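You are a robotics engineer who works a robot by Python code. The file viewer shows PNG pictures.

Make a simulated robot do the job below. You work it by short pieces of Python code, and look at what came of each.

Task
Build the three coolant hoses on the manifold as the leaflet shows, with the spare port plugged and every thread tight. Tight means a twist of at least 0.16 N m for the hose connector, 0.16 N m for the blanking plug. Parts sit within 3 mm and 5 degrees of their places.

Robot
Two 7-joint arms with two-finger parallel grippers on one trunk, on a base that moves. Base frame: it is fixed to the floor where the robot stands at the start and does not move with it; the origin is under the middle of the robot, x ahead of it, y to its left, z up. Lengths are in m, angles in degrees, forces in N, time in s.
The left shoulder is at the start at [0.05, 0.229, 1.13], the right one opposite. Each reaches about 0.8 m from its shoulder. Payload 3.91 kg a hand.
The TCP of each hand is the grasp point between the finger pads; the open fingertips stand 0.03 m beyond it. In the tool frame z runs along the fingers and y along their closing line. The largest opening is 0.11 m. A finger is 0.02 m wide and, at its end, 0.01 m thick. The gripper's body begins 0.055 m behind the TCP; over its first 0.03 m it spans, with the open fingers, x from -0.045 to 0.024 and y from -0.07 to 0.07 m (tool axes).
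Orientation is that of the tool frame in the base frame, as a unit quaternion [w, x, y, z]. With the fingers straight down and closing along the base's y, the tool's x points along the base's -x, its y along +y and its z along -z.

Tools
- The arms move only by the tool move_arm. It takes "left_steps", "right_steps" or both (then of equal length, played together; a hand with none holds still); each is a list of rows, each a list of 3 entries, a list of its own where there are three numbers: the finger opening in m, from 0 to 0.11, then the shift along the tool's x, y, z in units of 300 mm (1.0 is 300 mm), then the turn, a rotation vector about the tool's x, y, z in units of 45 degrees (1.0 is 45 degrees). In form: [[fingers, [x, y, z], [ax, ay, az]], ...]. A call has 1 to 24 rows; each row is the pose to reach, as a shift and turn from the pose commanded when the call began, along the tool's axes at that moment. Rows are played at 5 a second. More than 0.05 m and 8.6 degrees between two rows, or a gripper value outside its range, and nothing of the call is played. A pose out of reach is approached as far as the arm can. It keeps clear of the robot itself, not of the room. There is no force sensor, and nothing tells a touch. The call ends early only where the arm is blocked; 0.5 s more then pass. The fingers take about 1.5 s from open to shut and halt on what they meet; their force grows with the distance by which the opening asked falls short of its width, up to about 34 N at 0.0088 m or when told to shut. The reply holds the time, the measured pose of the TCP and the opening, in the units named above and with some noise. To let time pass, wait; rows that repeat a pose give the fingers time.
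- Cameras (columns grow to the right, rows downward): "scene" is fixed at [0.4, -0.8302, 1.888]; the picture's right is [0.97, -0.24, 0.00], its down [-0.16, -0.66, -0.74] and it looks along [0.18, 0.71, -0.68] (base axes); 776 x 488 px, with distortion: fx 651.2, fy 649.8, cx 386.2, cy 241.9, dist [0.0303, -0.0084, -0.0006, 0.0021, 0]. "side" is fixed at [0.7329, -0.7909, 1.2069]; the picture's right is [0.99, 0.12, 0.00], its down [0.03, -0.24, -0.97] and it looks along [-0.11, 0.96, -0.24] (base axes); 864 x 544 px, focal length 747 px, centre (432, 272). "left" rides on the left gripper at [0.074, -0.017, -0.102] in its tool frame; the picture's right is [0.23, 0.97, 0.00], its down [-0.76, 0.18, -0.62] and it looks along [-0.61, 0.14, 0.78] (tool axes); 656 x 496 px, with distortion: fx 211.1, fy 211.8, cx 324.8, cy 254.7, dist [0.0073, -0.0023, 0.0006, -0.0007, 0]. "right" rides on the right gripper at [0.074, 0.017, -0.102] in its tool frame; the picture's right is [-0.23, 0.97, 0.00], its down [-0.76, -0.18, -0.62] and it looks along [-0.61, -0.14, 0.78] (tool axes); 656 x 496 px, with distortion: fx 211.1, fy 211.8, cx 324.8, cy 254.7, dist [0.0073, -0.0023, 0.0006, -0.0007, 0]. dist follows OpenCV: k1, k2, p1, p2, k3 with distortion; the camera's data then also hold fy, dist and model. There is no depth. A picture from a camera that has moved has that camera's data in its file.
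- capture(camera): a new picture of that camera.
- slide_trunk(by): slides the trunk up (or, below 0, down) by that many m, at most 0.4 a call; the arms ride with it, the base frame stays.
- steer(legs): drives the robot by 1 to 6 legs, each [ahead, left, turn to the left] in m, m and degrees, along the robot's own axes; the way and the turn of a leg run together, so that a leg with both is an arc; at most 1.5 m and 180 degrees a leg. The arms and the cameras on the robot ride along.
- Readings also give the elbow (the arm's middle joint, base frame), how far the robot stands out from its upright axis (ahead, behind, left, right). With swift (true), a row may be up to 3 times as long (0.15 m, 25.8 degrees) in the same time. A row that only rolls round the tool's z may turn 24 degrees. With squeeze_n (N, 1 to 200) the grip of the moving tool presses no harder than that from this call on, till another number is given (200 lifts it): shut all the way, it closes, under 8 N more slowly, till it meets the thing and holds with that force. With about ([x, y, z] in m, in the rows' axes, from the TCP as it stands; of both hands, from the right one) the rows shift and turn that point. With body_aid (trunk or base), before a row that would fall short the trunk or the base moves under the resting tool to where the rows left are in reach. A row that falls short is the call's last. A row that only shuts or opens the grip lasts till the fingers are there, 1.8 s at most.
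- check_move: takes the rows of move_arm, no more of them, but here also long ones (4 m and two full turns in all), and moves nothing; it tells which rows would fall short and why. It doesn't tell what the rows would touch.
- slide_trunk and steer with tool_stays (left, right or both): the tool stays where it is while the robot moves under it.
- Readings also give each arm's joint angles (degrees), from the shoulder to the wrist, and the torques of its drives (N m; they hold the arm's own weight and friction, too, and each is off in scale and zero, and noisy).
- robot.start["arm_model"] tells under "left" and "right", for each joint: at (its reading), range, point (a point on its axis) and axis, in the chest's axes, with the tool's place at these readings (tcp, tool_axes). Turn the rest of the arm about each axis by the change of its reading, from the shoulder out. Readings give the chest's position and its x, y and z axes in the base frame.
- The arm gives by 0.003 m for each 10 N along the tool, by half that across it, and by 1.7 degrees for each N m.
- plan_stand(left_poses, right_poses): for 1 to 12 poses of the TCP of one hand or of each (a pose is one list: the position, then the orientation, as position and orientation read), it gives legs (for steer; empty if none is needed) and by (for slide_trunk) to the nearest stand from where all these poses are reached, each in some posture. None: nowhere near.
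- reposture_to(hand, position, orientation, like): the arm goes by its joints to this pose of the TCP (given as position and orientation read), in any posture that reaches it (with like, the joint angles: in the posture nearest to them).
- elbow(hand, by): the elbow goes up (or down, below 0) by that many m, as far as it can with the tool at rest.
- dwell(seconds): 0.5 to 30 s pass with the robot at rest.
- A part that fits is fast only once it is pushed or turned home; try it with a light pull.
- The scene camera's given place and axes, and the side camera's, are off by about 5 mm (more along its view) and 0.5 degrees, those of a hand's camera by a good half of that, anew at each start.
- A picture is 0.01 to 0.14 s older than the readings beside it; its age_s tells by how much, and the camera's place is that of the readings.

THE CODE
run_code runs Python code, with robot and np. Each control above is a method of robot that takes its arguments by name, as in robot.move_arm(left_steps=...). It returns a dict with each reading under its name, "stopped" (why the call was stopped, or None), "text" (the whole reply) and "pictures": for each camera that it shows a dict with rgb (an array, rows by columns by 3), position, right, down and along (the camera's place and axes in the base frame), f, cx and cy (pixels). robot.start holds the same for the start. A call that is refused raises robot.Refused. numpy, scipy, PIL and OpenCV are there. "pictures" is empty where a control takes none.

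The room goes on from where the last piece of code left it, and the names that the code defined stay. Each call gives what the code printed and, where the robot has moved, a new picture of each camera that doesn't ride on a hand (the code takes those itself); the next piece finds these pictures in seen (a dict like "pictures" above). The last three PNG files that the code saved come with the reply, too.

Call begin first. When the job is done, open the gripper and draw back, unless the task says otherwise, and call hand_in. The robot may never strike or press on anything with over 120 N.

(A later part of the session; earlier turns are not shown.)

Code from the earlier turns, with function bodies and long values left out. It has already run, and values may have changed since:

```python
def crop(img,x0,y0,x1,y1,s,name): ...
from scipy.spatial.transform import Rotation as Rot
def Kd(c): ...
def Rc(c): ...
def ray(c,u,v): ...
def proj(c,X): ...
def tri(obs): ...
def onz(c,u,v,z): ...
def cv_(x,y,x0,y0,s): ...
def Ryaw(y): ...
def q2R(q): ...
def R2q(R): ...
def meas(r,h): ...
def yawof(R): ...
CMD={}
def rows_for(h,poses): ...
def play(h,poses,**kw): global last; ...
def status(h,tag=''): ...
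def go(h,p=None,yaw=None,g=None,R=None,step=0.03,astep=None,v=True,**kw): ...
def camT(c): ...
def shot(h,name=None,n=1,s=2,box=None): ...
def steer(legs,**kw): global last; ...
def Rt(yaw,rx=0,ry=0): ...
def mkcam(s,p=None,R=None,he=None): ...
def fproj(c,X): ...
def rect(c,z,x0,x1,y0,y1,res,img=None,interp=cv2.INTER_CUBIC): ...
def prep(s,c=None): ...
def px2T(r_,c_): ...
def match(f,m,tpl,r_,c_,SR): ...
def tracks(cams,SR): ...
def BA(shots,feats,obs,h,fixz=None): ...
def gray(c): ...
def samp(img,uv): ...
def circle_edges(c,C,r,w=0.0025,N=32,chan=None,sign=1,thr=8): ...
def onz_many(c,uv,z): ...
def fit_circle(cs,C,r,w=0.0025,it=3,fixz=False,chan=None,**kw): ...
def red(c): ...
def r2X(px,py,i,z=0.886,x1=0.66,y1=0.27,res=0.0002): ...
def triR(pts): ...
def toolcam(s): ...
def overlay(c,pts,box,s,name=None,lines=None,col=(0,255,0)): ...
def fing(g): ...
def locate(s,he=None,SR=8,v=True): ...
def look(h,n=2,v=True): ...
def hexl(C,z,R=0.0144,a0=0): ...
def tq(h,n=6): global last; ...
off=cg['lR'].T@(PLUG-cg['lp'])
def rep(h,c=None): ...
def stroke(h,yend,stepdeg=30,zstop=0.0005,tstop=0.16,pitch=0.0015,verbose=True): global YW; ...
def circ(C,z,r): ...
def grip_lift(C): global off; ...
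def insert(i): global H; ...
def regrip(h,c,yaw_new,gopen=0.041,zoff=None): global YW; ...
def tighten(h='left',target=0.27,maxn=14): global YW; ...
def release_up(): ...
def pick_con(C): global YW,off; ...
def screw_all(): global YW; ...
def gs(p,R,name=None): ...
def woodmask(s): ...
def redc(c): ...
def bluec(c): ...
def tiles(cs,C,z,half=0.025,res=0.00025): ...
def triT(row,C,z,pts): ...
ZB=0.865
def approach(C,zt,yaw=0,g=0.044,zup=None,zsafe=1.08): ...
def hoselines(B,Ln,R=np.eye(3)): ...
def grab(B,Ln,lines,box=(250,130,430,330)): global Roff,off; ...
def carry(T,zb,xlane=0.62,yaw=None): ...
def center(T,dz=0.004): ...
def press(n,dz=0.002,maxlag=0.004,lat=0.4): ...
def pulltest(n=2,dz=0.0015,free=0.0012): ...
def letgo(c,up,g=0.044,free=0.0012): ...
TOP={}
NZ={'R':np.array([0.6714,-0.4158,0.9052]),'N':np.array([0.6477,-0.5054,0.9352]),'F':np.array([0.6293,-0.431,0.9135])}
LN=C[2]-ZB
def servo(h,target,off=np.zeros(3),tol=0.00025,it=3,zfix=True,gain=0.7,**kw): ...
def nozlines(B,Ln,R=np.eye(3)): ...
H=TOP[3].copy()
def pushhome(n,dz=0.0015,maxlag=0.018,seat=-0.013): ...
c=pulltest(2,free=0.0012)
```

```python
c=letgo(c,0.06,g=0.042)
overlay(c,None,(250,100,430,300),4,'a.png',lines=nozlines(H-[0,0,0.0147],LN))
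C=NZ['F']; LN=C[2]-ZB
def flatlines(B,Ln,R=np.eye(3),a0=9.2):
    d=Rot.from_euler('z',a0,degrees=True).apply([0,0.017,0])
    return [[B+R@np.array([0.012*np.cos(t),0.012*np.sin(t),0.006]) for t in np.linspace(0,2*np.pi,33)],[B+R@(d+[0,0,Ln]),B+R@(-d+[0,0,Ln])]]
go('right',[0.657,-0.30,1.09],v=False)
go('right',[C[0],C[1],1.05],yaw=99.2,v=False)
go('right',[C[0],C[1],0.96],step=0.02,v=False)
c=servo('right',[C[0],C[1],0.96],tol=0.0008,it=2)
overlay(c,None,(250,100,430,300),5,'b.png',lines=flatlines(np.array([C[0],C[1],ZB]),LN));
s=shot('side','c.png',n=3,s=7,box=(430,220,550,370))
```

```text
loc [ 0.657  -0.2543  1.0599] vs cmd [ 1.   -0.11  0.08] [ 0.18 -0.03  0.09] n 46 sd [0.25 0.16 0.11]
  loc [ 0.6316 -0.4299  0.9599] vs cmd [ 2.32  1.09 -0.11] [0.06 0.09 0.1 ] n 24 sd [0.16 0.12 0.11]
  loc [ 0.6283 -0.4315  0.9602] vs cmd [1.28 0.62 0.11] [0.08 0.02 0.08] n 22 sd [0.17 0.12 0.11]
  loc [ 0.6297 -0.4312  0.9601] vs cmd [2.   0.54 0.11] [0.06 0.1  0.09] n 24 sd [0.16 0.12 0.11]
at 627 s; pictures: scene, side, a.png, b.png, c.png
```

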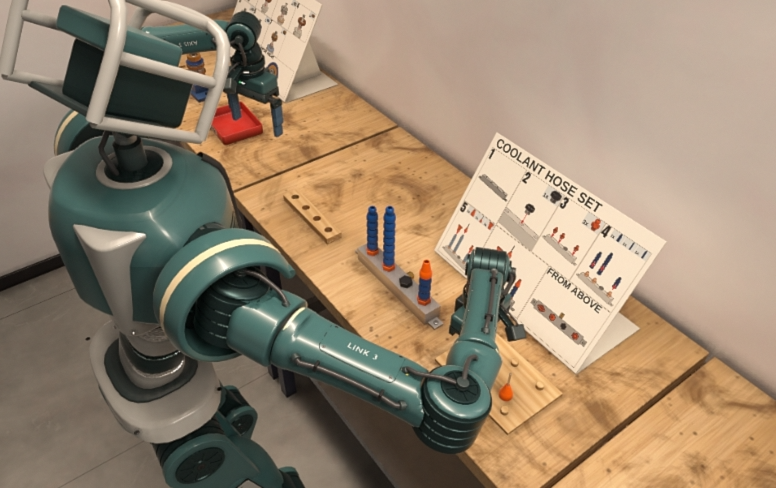

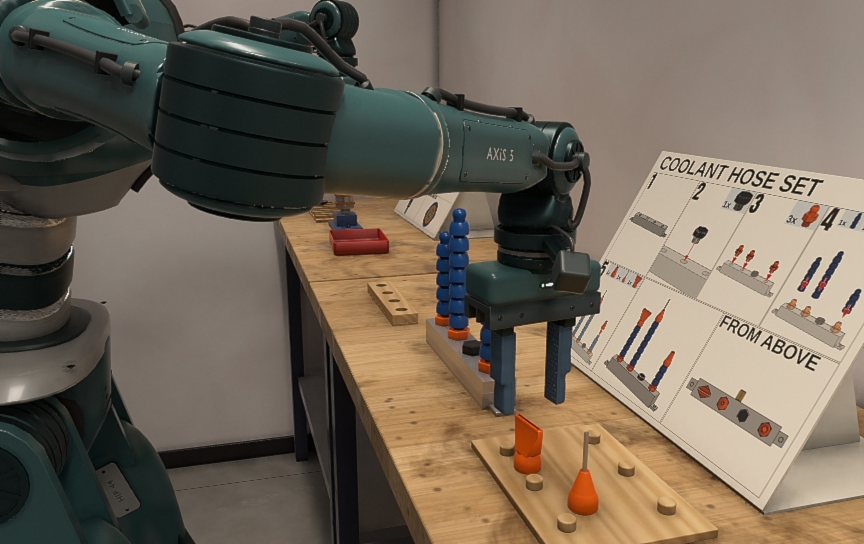

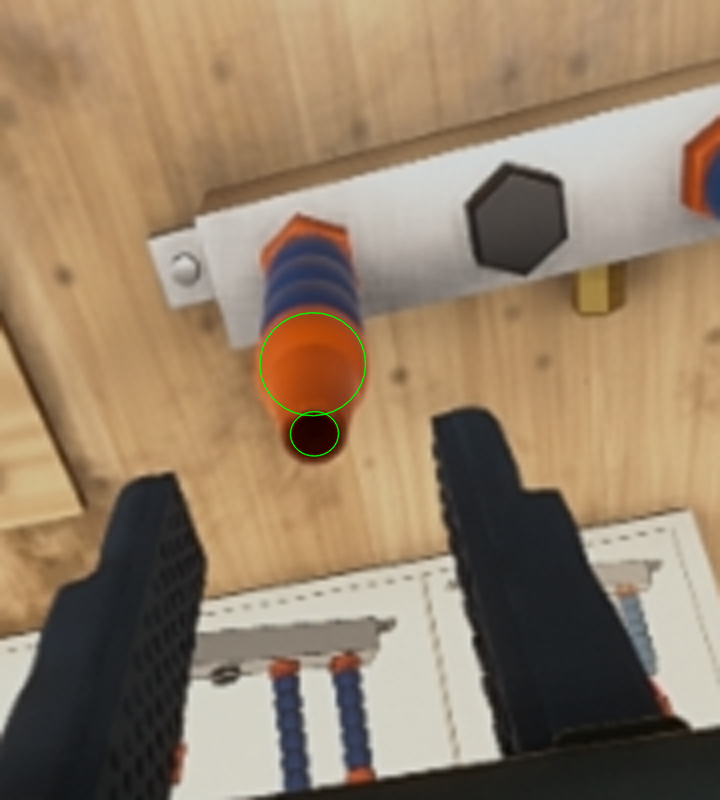

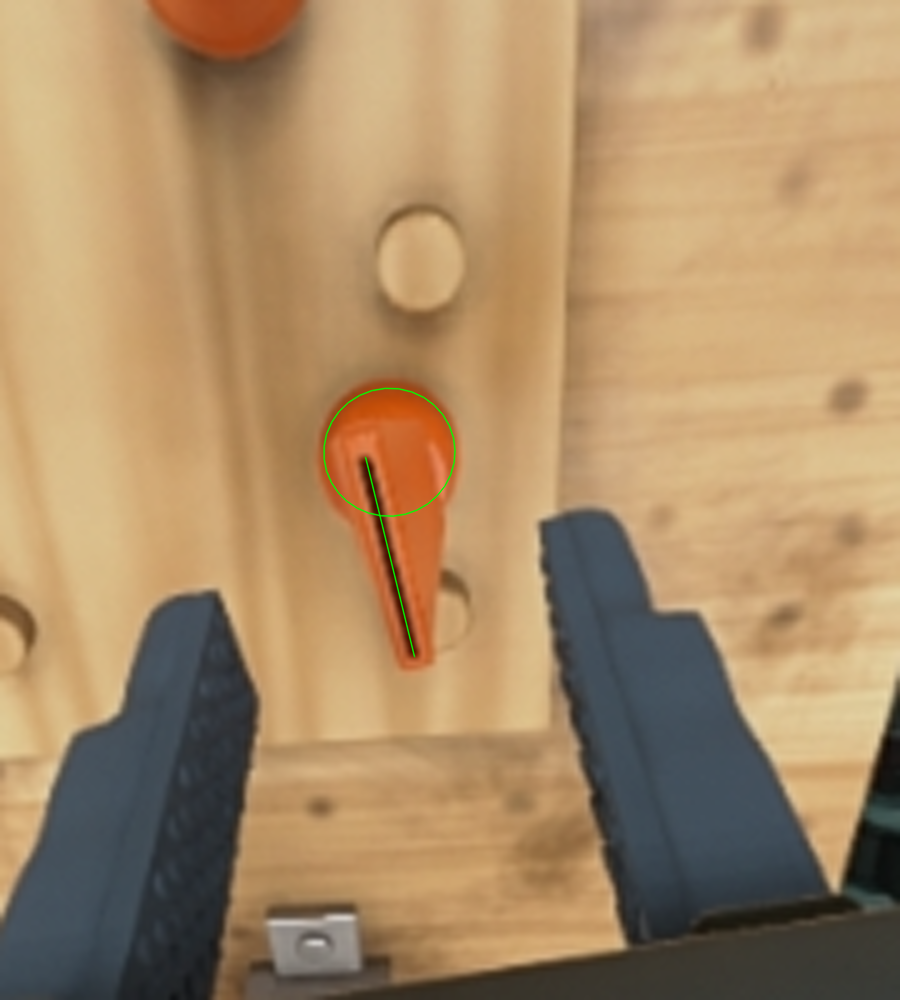

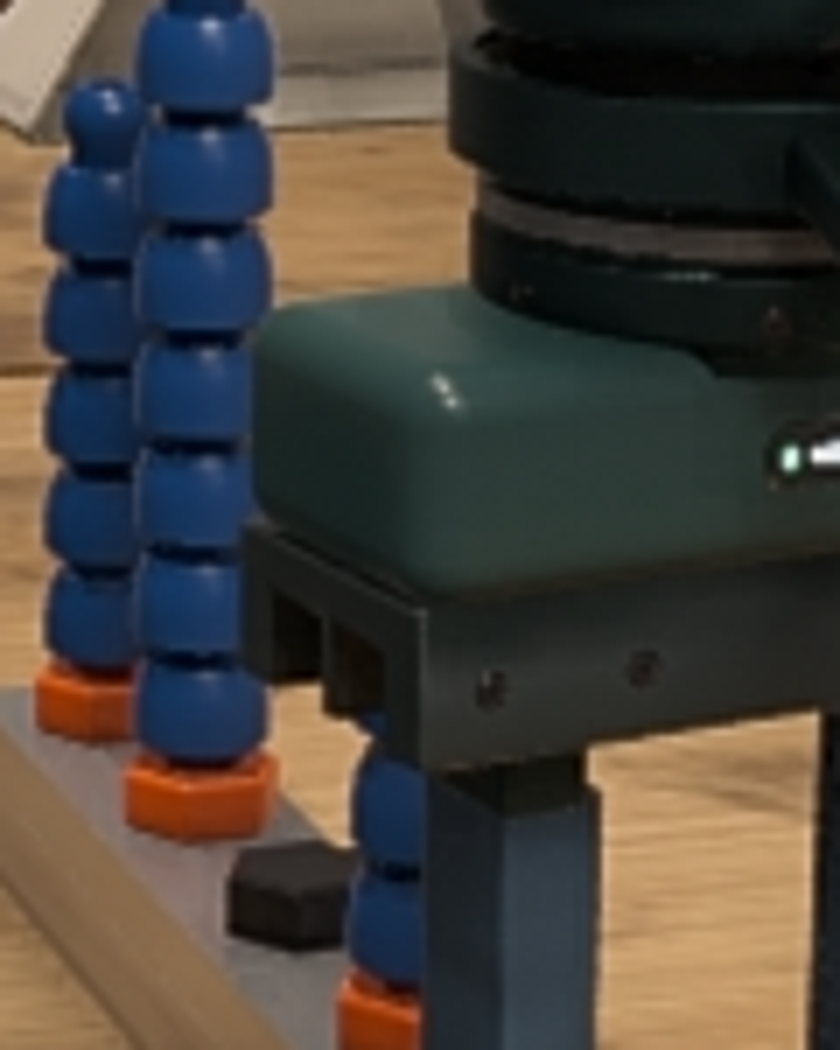

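```python
go('right',CMD['right']['p']+[0,0,0.9005-c['lp'][2]],step=0.01,v=False)
c=servo('right',[C[0],C[1],0.8996],tol=0.00045,it=6,gain=0.5)
overlay(c,None,(250,150,430,330),4,'b.png',lines=flatlines(np.array([C[0],C[1],ZB]),LN));
c=grab(np.array([C[0],C[1],ZB]),LN,flatlines,box=(250,150,430,330))
s=shot('side','c.png',n=3,s=7,box=(470,360,600,490))
```

```text
loc [ 0.6287 -0.4312  0.8996] vs cmd [ 0.99  0.61 -0.78] [0.04 0.03 0.07] n 18 sd [0.11 0.05 0.12]
  loc [ 0.6287 -0.431   0.8996] vs cmd [ 0.73  0.69 -0.78] [ 0.01 -0.01  0.09] n 18 sd [0.11 0.05 0.12]
  loc [ 0.6293 -0.4319  0.8997] vs cmd [ 1.   -0.22 -0.71] [-0.02 -0.03  0.05] n 18 sd [0.11 0.05 0.12]
  loc [ 0.63   -0.431   0.9007] vs cmd [1.74 0.19 0.33] [ 0.03 -0.02  0.11] n 18 sd [0.11 0.05 0.11]
  loc [ 0.6295 -0.4304  0.9   ] vs cmd [1.55 0.77 0.15] [ 0.02 -0.01  0.08] n 19 sd [0.11 0.05 0.12]
  loc [ 0.6289 -0.4311  0.8998] vs cmd [1.01 0.36 0.18] [ 0.01 -0.02  0.06] n 18 sd [0.11 0.05 0.12]
  loc [ 0.6288 -0.4311  0.8998] vs cmd [0.92 0.36 0.15] [0.03 0.02 0.09] n 20 sd [0.09 0.05 0.09]
g 0.0251
  loc [ 0.6288 -0.4311  0.8998] vs cmd [0.91 0.37 0.13] [0.04 0.01 0.09] n 20 sd [0.09 0.05 0.08]
off [-0.     -0.0006  0.0348] g 0.0243
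  loc [ 0.6291 -0.4315  0.9033] vs cmd [ 1.26  0.02 -0.3 ] [0.05 0.02 0.08] n 20 sd [0.1  0.05 0.09]
 r cmd [ 0.6278 -0.4315  0.9036] yaw 99.2 err mm [ 1.5 -0.3 -0.8] rot [0.09 0.07 0.09] open 0.0243 j [66.2, 60.4, -85.9, 99.4, 75.5, -75.7, -58.7] tq [11.57, 3.67, 6.92, 1.69, -0.16, -0.1, 0.01]
  loc [ 0.6293 -0.4314  0.9196] vs cmd [ 1.47  0.06 -0.06] [0.07 0.04 0.1 ] n 21 sd [0.11 0.07 0.09]
 r cmd [ 0.6278 -0.4315  0.9196] yaw 99.2 err mm [ 1.1 -0.2 -0.5] rot [0.09 0.07 0.09] open 0.0243 j [67.5, 61.2, -84.9, 100.7, 76.6, -77.8, -58.7] tq [12.12, 3.15, 6.84, 1.48, -0.13, -0.06, 0.03]
at 635 s; pictures: scene, side, b.png, a.png, c.png
```

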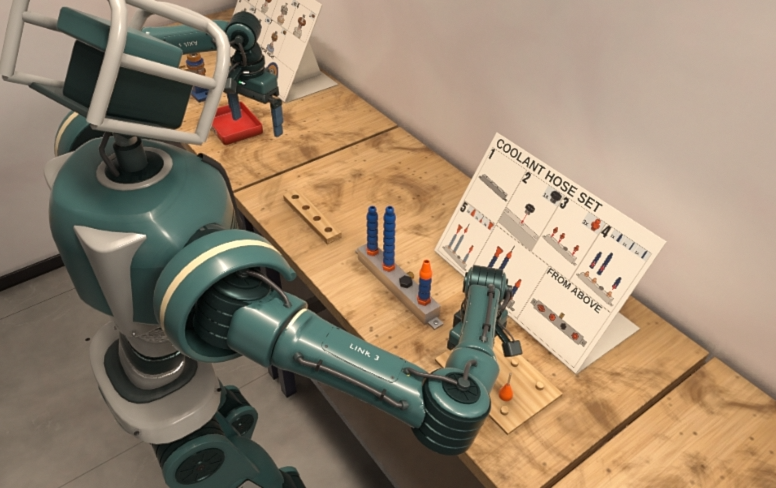

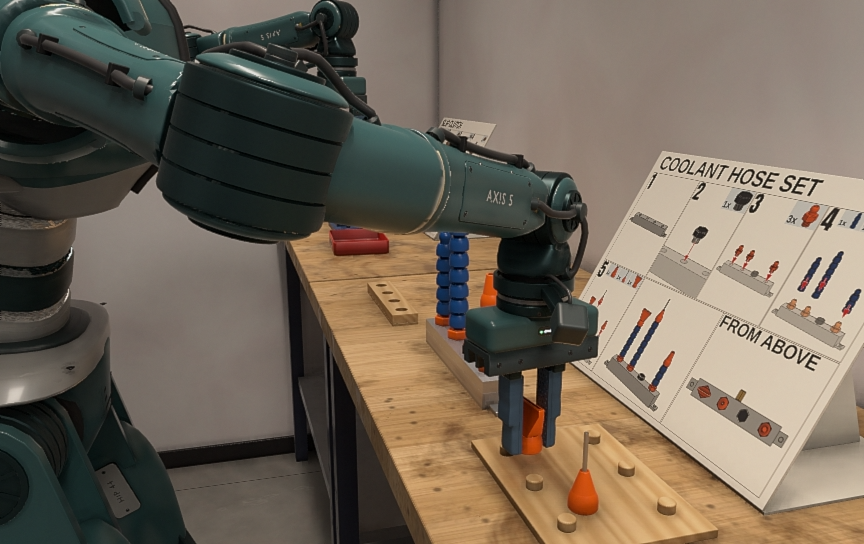

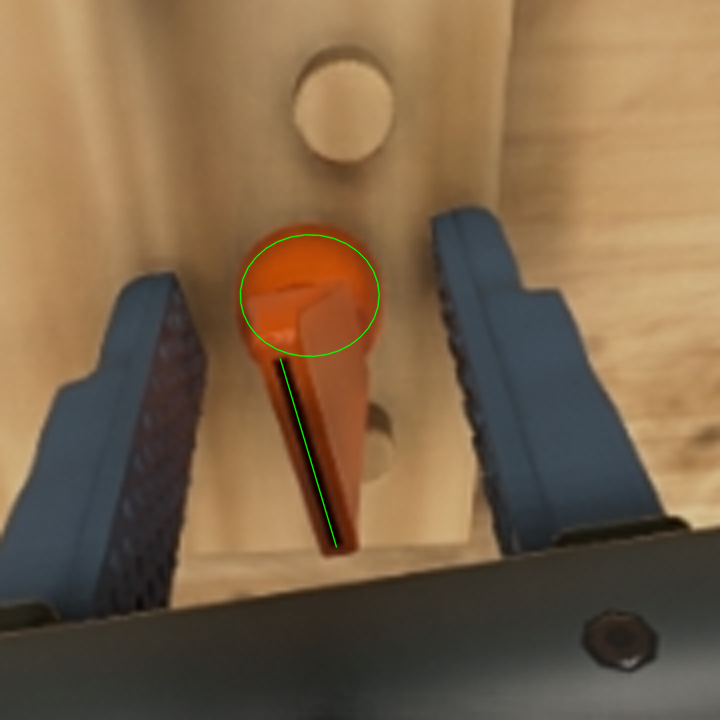

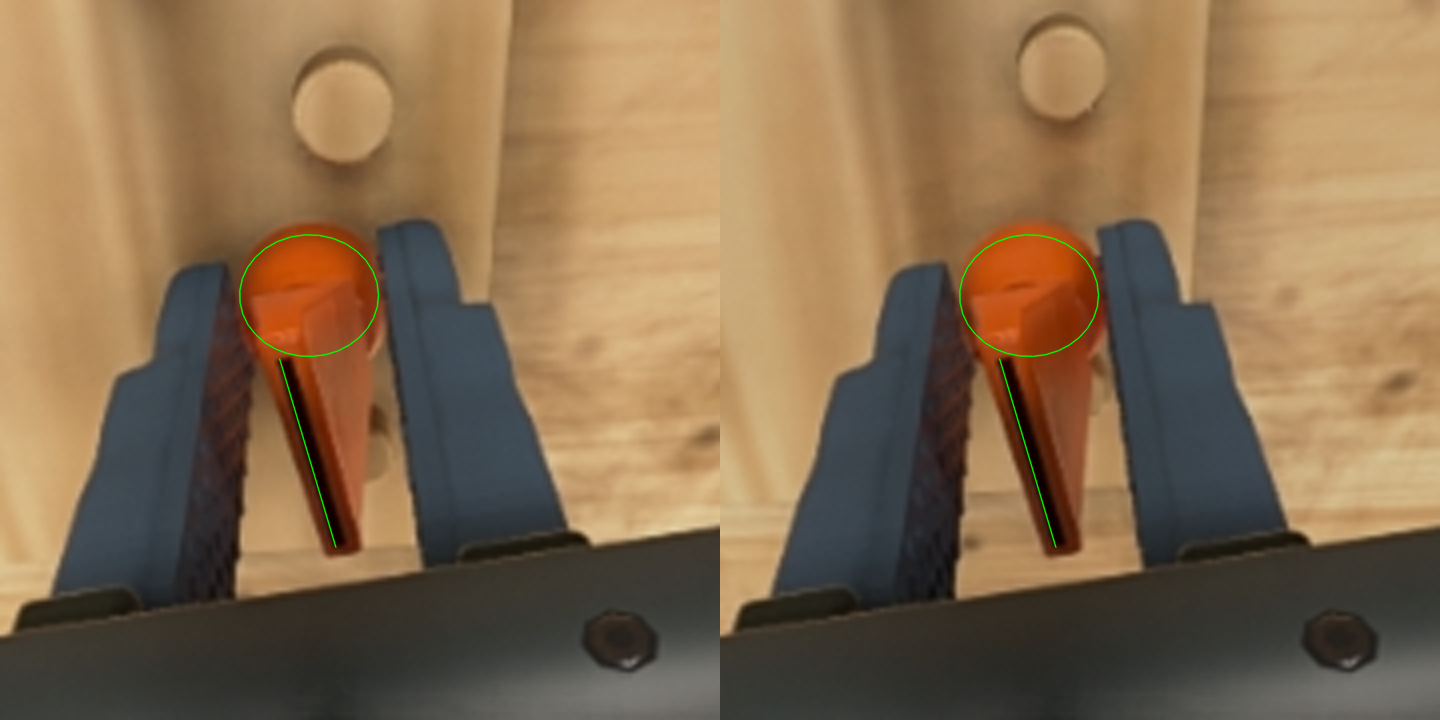

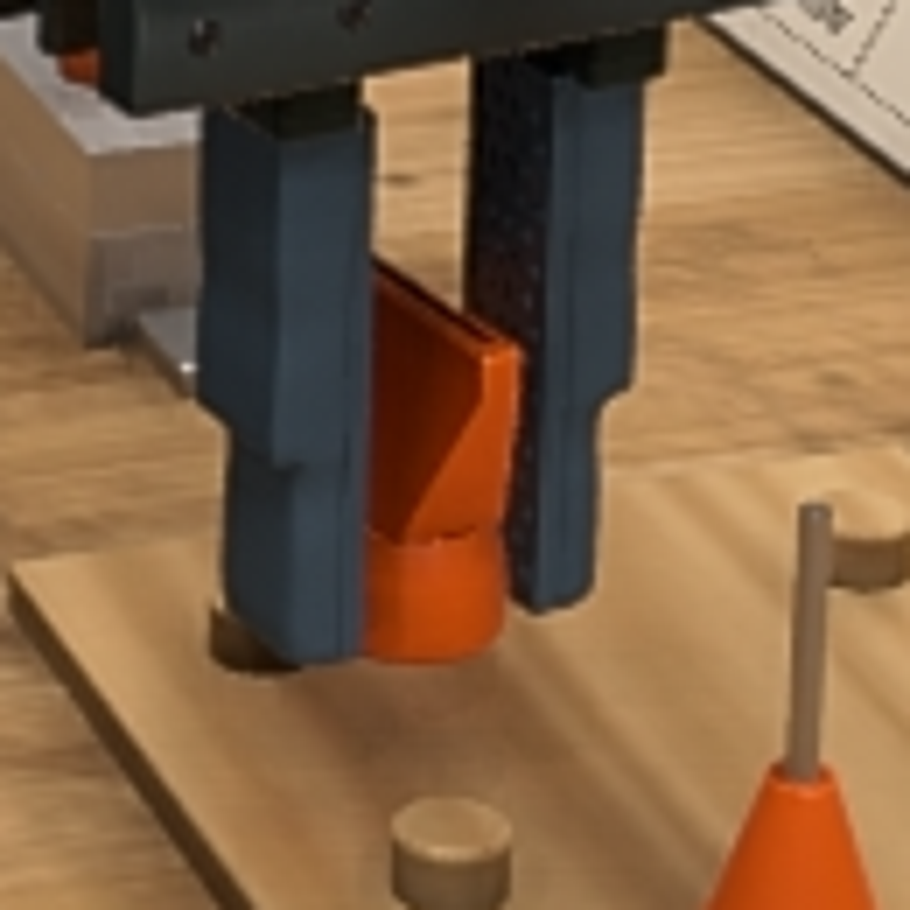

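```python
off[1]=-0.0001
H=TOP[0].copy()
carry(H,1.085,xlane=0.64,yaw=90)
c=center(H,dz=0.002)
c=press(11,maxlag=0.0035)
overlay(c,None,(250,130,430,330),4,'a.png',lines=flatlines(c['lp']+c['lR']@off,LN,c['lR']@Roff))
s=shot('side','b.png',n=3,s=7,box=(390,150,510,300))
```

```text
loc [ 0.6563 -0.0734  1.0591] vs cmd [-0.72 -0.02  0.76] [ 0.14 -0.09  0.06] n 14 sd [0.3  0.28 0.18]
  loc [ 0.658  -0.0731  1.0591] vs cmd [0.58 0.24 1.27] [ 0.09 -0.02  0.  ] n 14 sd [0.3  0.27 0.18]
  loc [ 0.6575 -0.0729  1.0591] vs cmd [0.71 0.61 1.74] [ 0.09 -0.12  0.03] n 14 sd [0.3  0.27 0.18]
  loc [ 0.6566 -0.073   1.0582] vs cmd [0.23 0.77 1.29] [0.11 0.04 0.11] n 14 sd [0.3  0.27 0.18]
  yaw 90 part-H [-0.82  0.31 -0.28] lag [-0.5  0.9  1.1] rot [ 0.08 -0.09  0.05] n 14 g 0.0243 tq [15.26, 0.2, 6.84, 1.01, -0.14, 0.12, 0.02] j7 -17.2
  yaw 90 part-H [ 0.2  -0.56 -2.5 ] lag [0.3 0.1 0.9] rot [ 0.16 -0.06  0.04] n 14 g 0.0243 tq [15.48, 0.39, 6.61, 0.81, -0.13, 0.05, 0.0] j7 -17.4
  yaw 90 part-H [ 0.07 -0.5  -3.62] lag [ 0.2 -0.1  1.8] rot [ 0.13 -0.11  0.05] n 14 g 0.0243 tq [15.22, 0.09, 6.47, 0.76, -0.17, 0.04, 0.0] j7 -17.4
  yaw 90 part-H [-0.39 -0.09 -6.13] lag [-0.3  0.2  1.3] rot [ 0.11 -0.16  0.03] n 13 g 0.0243 tq [15.06, -0.69, 6.25, 1.14, 0.06, 0.05, 0.02] j7 -17.3
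  yaw 90 part-H [-0.26 -0.22 -7.14] lag [-0.3 -0.   2.3] rot [ 0.19 -0.18  0.08] n 12 g 0.0243 tq [13.4, -0.31, 5.45, 0.97, 0.01, 0.1, -0.06] j7 -17.3
  yaw 90 part-H [ 0.31  0.12 -7.49] lag [0.3 0.4 3.9] rot [ 0.05 -0.03  0.05] n 13 g 0.0243 tq [12.99, -0.53, 5.49, 1.28, -0.1, 0.27, 0.01] j7 -17.4
at 647 s; pictures: scene, side, a.png, b.png
```

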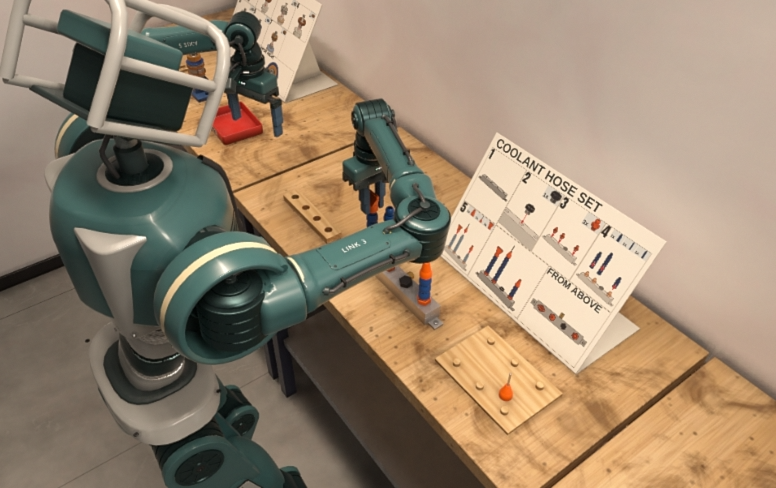

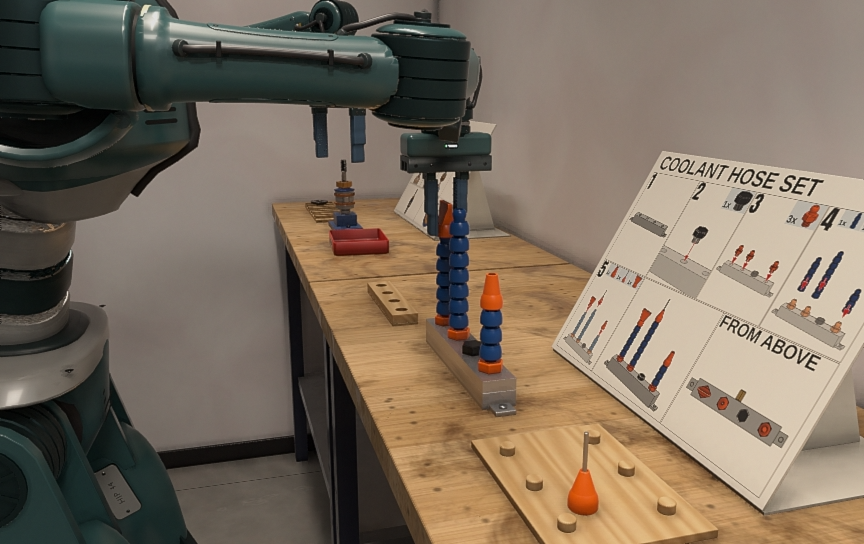

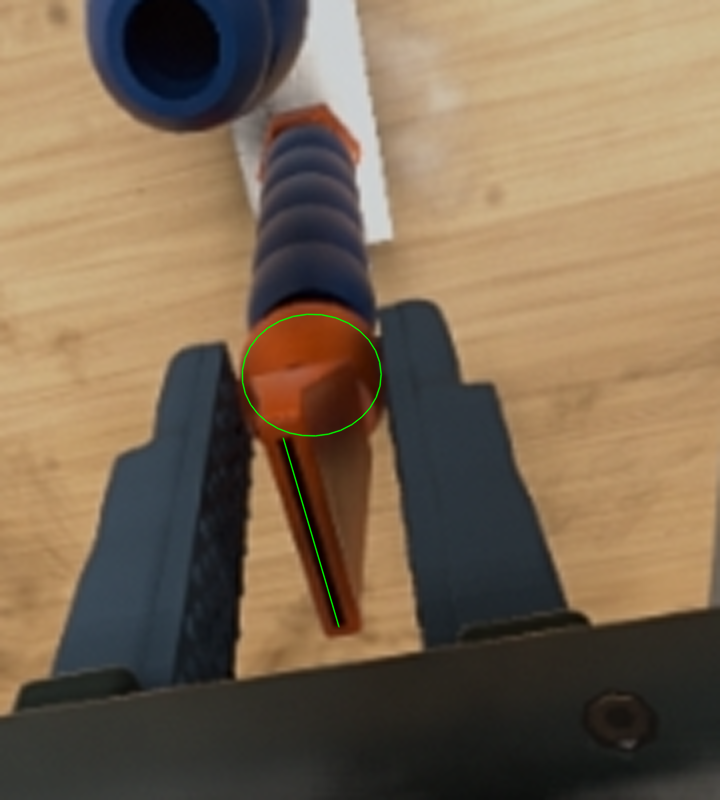

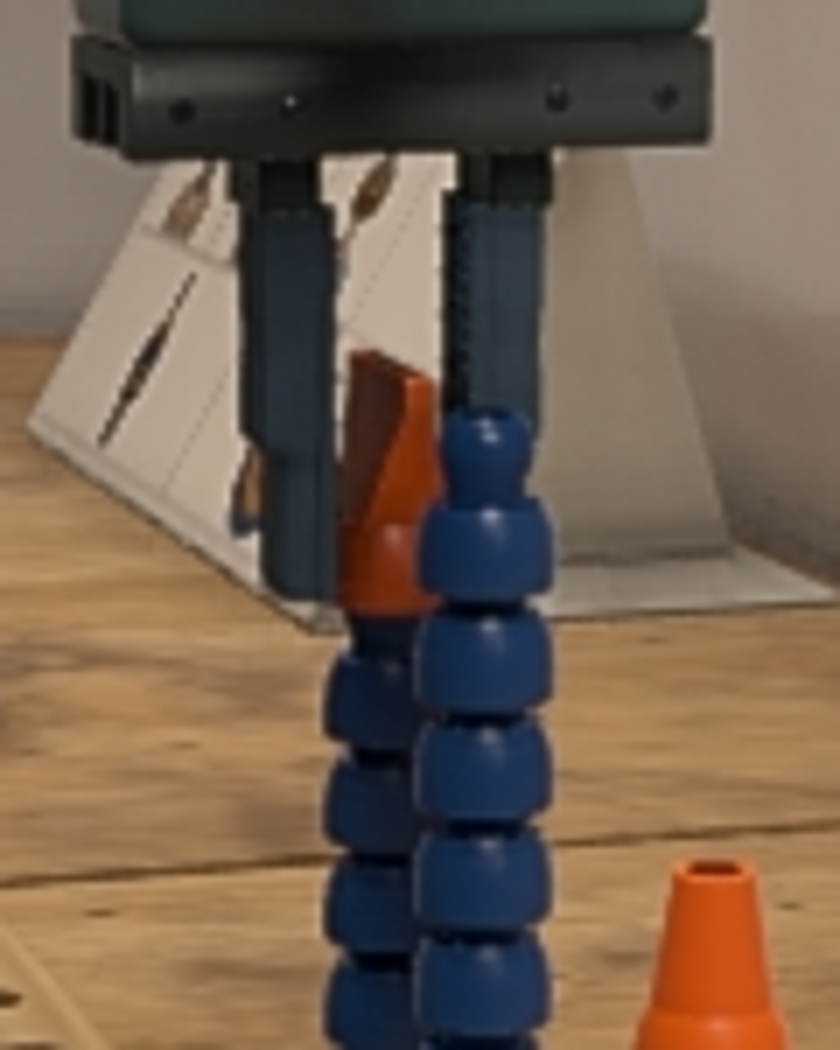

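```python
def pushhome(n,dz=0.0015,maxlag=0.017,seat=-0.013,minlag=0.0125):
    h='right'; still=0; c=look(h,v=False)
    for k in range(n):
        z0=c['lp'][2]
        go(h,CMD[h]['p']+[0,0,-dz],v=False); c=rep(h)
        d=(c['lp']+c['lR']@off-H)[2]; lag=(c['lp']-c['cp'])[2]
        still=still+1 if (d<seat and z0-c['lp'][2]<0.00025) else 0
        if lag>maxlag or (still>=2 and lag>minlag): break
    return c
c=pushhome(14)
if (c['lp']+c['lR']@off-H)[2]<-0.013: c=pulltest(2)
overlay(c,None,(250,130,430,330),4,'a.png',lines=flatlines(c['lp']+c['lR']@off,LN,c['lR']@Roff))
s=shot('side','b.png',n=3,s=7,box=(390,150,510,300))
```

```text
yaw 90 part-H [ 0.25  0.09 -7.83] lag [0.2 0.3 5.1] rot [ 0.13 -0.11  0.05] n 12 g 0.0243 tq [11.92, -0.18, 4.45, 1.12, -0.08, 0.29, 0.04] j7 -17.4
  yaw 90 part-H [ 0.32 -0.04 -8.85] lag [0.3 0.2 5.6] rot [ 0.13 -0.11  0.02] n 13 g 0.0243 tq [11.2, -1.12, 3.55, 0.63, -0.2, 0.62, 0.0] j7 -17.5
  yaw 90 part-H [ 0.26  0.13 -9.2 ] lag [0.2 0.4 6.7] rot [ 0.1  -0.18  0.05] n 13 g 0.0243 tq [10.19, -0.4, 3.69, 0.71, -0.12, 0.4, 0.06] j7 -17.5
  yaw 90 part-H [ 0.21 -0.   -9.62] lag [0.1 0.2 7.8] rot [ 0.21 -0.24  0.06] n 13 g 0.0243 tq [9.51, -0.3, 2.7, 1.13, -0.06, 0.46, 0.05] j7 -17.4
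  yaw 90 part-H [  0.18   0.1  -10.11] lag [0.1 0.3 8.8] rot [ 0.15 -0.27  0.02] n 13 g 0.0243 tq [9.22, -1.5, 2.39, 0.59, -0.06, 0.69, -0.02] j7 -17.5
  yaw 90 part-H [  0.57   0.15 -13.32] lag [0.6 0.4 7.1] rot [ 0.03 -0.05  0.04] n 13 g 0.0243 tq [10.41, -0.94, 3.82, 0.34, -0.31, 0.9, 0.01] j7 -17.6
  yaw 90 part-H [  0.16  -0.27 -14.28] lag [ 0.1 -0.1  7.6] rot [ 0.19 -0.2   0.05] n 13 g 0.0243 tq [9.89, -0.16, 3.2, 0.79, -0.17, 0.47, 0.02] j7 -17.5
  yaw 90 part-H [  0.43  -0.06 -14.41] lag [0.3 0.1 9. ] rot [ 0.26 -0.25  0.06] n 13 g 0.0243 tq [9.03, -1.43, 2.02, 0.29, -0.29, 0.9, -0.01] j7 -17.6
  yaw 90 part-H [  0.33  -0.16 -14.43] lag [ 0.2 -0.  10.5] rot [ 0.23 -0.24  0.05] n 13 g 0.0243 tq [7.28, -0.4, 1.86, 0.47, -0.19, 0.62, 0.08] j7 -17.5
  yaw 90 part-H [  0.22  -0.15 -14.5 ] lag [ 0.  -0.1 11.9] rot [ 0.35 -0.41  0.05] n 13 g 0.0243 tq [6.45, -0.41, 0.48, 0.89, -0.1, 0.74, 0.01] j7 -17.5
  yaw 90 part-H [  0.33  -0.31 -14.53] lag [ 0.1 -0.3 13.4] rot [ 0.45 -0.44  0.05] n 13 g 0.0243 tq [5.17, -0.99, -0.3, 0.5, -0.16, 0.82, -0.01] j7 -17.5
  yaw 90 part-H [  0.51  -0.27 -14.51] lag [ 0.5 -0.1  1.2] rot [ 0.2  -0.03  0.06] n 13 g 0.0243 tq [15.31, -0.39, 7.01, 1.07, 0.05, -0.1, 0.0] j7 -17.5
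  yaw 90 part-H [  0.3   -0.37 -14.44] lag [ 0.3 -0.2 -0.2] rot [ 0.2  -0.01  0.05] n 13 g 0.0243 tq [16.61, -0.2, 7.42, 1.02, 0.03, -0.16, 0.05] j7 -17.5
  yaw 90 part-H [  0.18  -0.5  -14.46] lag [ 0.2 -0.3 -1.7] rot [0.2  0.02 0.07] n 13 g 0.0243 tq [17.93, -0.31, 8.52, 0.83, 0.01, -0.15, 0.05] j7 -17.5
rose by 0.05 mm
at 653 s; pictures: scene, side, a.png, b.png
```

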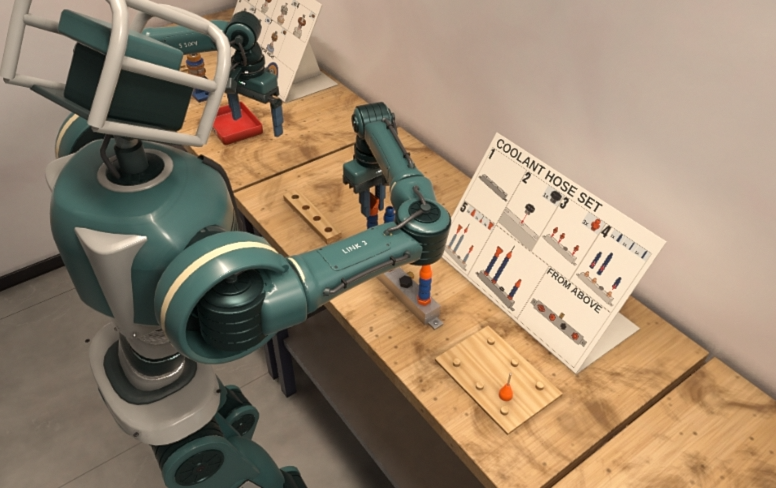

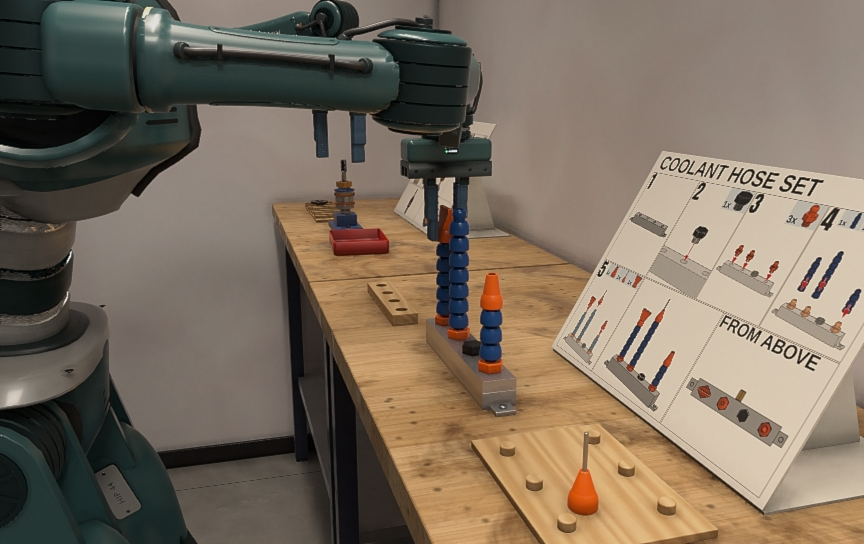

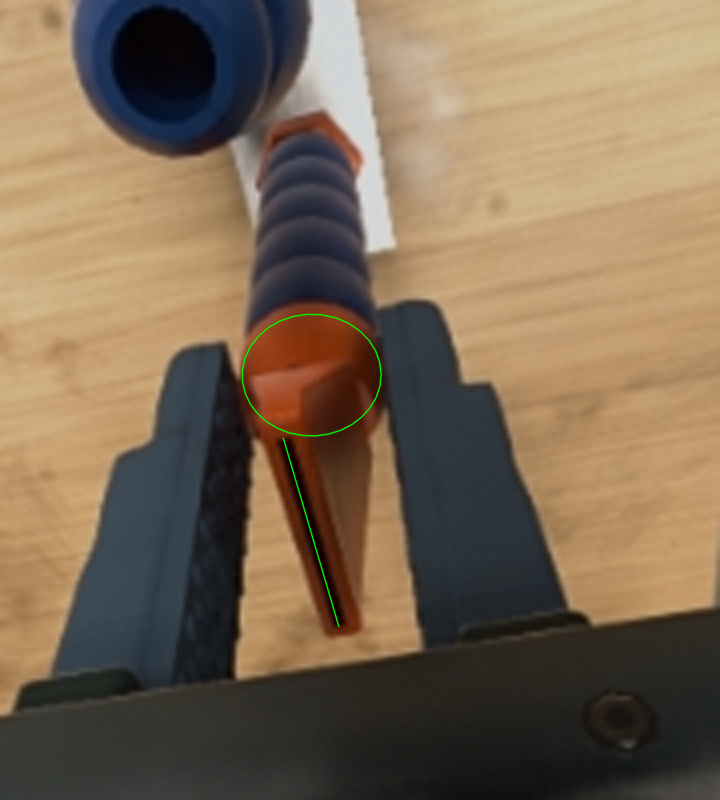

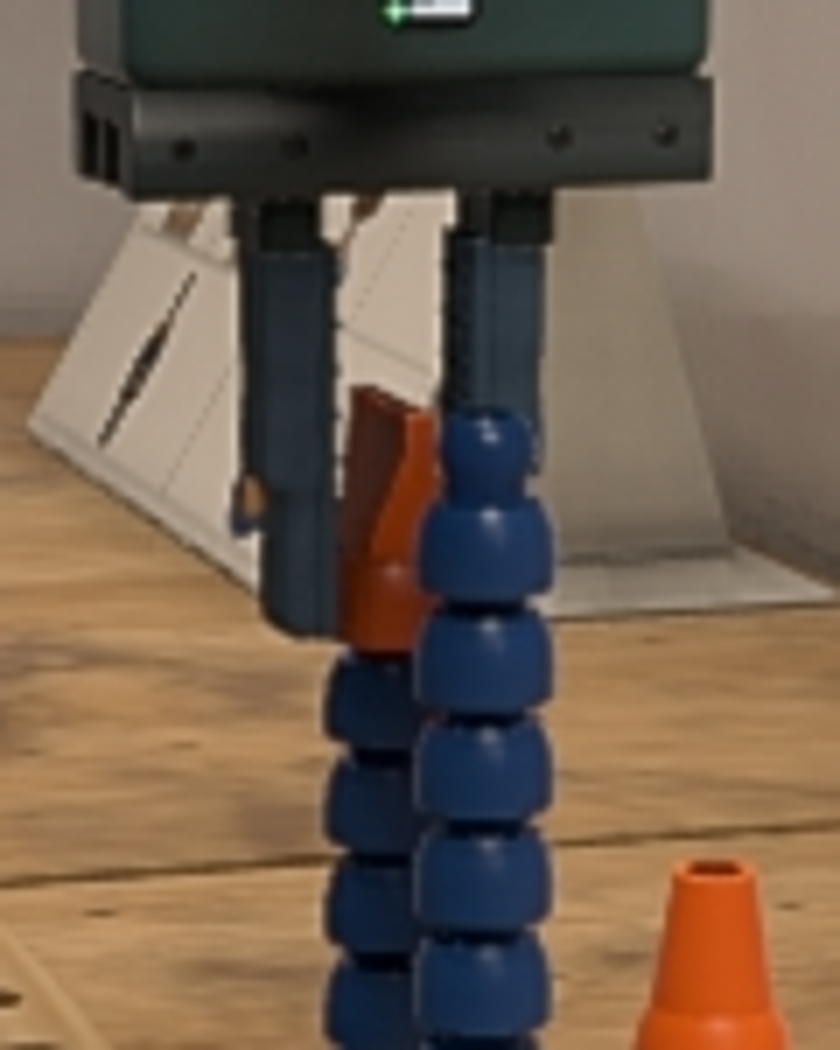

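```python
c=letgo(c,0.075,g=0.042)
overlay(c,None,(250,100,430,300),4,'c.png',lines=flatlines(H-[0,0,0.0145],LN,a0=0))
C=NZ['N']; LN=C[2]-ZB
def needlelines(B,Ln,R=np.eye(3)):
    return [[B+R@np.array([r*np.cos(t),r*np.sin(t),dz]) for t in np.linspace(0,2*np.pi,33)] for dz,r in [(Ln,0.0016),(0.006,0.012)]]
go('right',[0.65,-0.35,1.125],v=False)
go('right',[C[0],C[1],1.08],yaw=0,v=False)
go('right',[C[0],C[1],0.98],step=0.02,v=False)
c=servo('right',[C[0],C[1],0.98],tol=0.0008,it=2)
go('right',CMD['right']['p']+[0,0,0.9008-c['lp'][2]],step=0.01,v=False)
c=servo('right',[C[0],C[1],0.8996],tol=0.00045,it=6,gain=0.5)
overlay(c,None,(250,150,430,330),4,'b.png',lines=needlelines(np.array([C[0],C[1],ZB]),LN));
c=grab(np.array([C[0],C[1],ZB]),LN,needlelines,box=(250,150,430,330))
```

```text
loc [ 0.6578 -0.0743  1.1162] vs cmd [ 0.88 -0.63  0.53] [0.17 0.03 0.1 ] n 17 sd [0.35 0.34 0.22]
  loc [ 0.6482 -0.505   0.9805] vs cmd [0.48 0.39 0.46] [0.14 0.08 0.29] n 42 sd [0.1  0.09 0.07]
  loc [ 0.6489 -0.5055  0.9002] vs cmd [ 1.22 -0.07 -0.11] [ 0.18  0.06 -0.2 ] n 27 sd [0.04 0.06 0.05]
  loc [ 0.6488 -0.5054  0.9004] vs cmd [ 1.76 -0.04  0.36] [ 0.17  0.05 -0.2 ] n 28 sd [0.04 0.06 0.05]
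  loc [ 0.6474 -0.5056  0.8996] vs cmd [ 0.92 -0.22 -0.01] [ 0.17 -0.01 -0.19] n 25 sd [0.05 0.06 0.05]
  loc [ 0.6474 -0.5057  0.8995] vs cmd [ 0.88 -0.33 -0.16] [ 0.18 -0.   -0.19] n 26 sd [0.04 0.06 0.05]
g 0.025
  loc [ 0.6474 -0.5057  0.8995] vs cmd [ 0.9  -0.3  -0.17] [ 0.18 -0.   -0.19] n 26 sd [0.04 0.06 0.05]
off [-0.0003  0.0002  0.0345] g 0.0245
  loc [ 0.6473 -0.5056  0.9038] vs cmd [ 0.82 -0.23  0.18] [ 0.16  0.04 -0.21] n 25 sd [0.05 0.06 0.05]
 r cmd [ 0.6465 -0.5054  0.9036] yaw -0.0 err mm [ 0.3 -0.3  2.3] rot [ 0.13  0.09 -0.29] open 0.0245 j [67.6, 64.4, -85.8, 89.6, 80.4, -73.9, 26.6] tq [12.29, 3.54, 6.91, 1.28, -0.04, -0.08, 0.04]
  loc [ 0.6478 -0.5058  0.9198] vs cmd [ 1.28 -0.41  0.19] [ 0.15  0.   -0.2 ] n 28 sd [0.06 0.07 0.06]
 r cmd [ 0.6465 -0.5054  0.9196] yaw -0.0 err mm [ 1.  -0.1 -0. ] rot [ 0.13  0.09 -0.29] open 0.0245 j [68.9, 65.2, -84.8, 90.9, 81.0, -76.0, 26.7] tq [11.93, 3.61, 6.64, 1.13, 0.0, -0.09, -0.09]
at 671 s; pictures: scene, side, c.png, b.png, a.png
```

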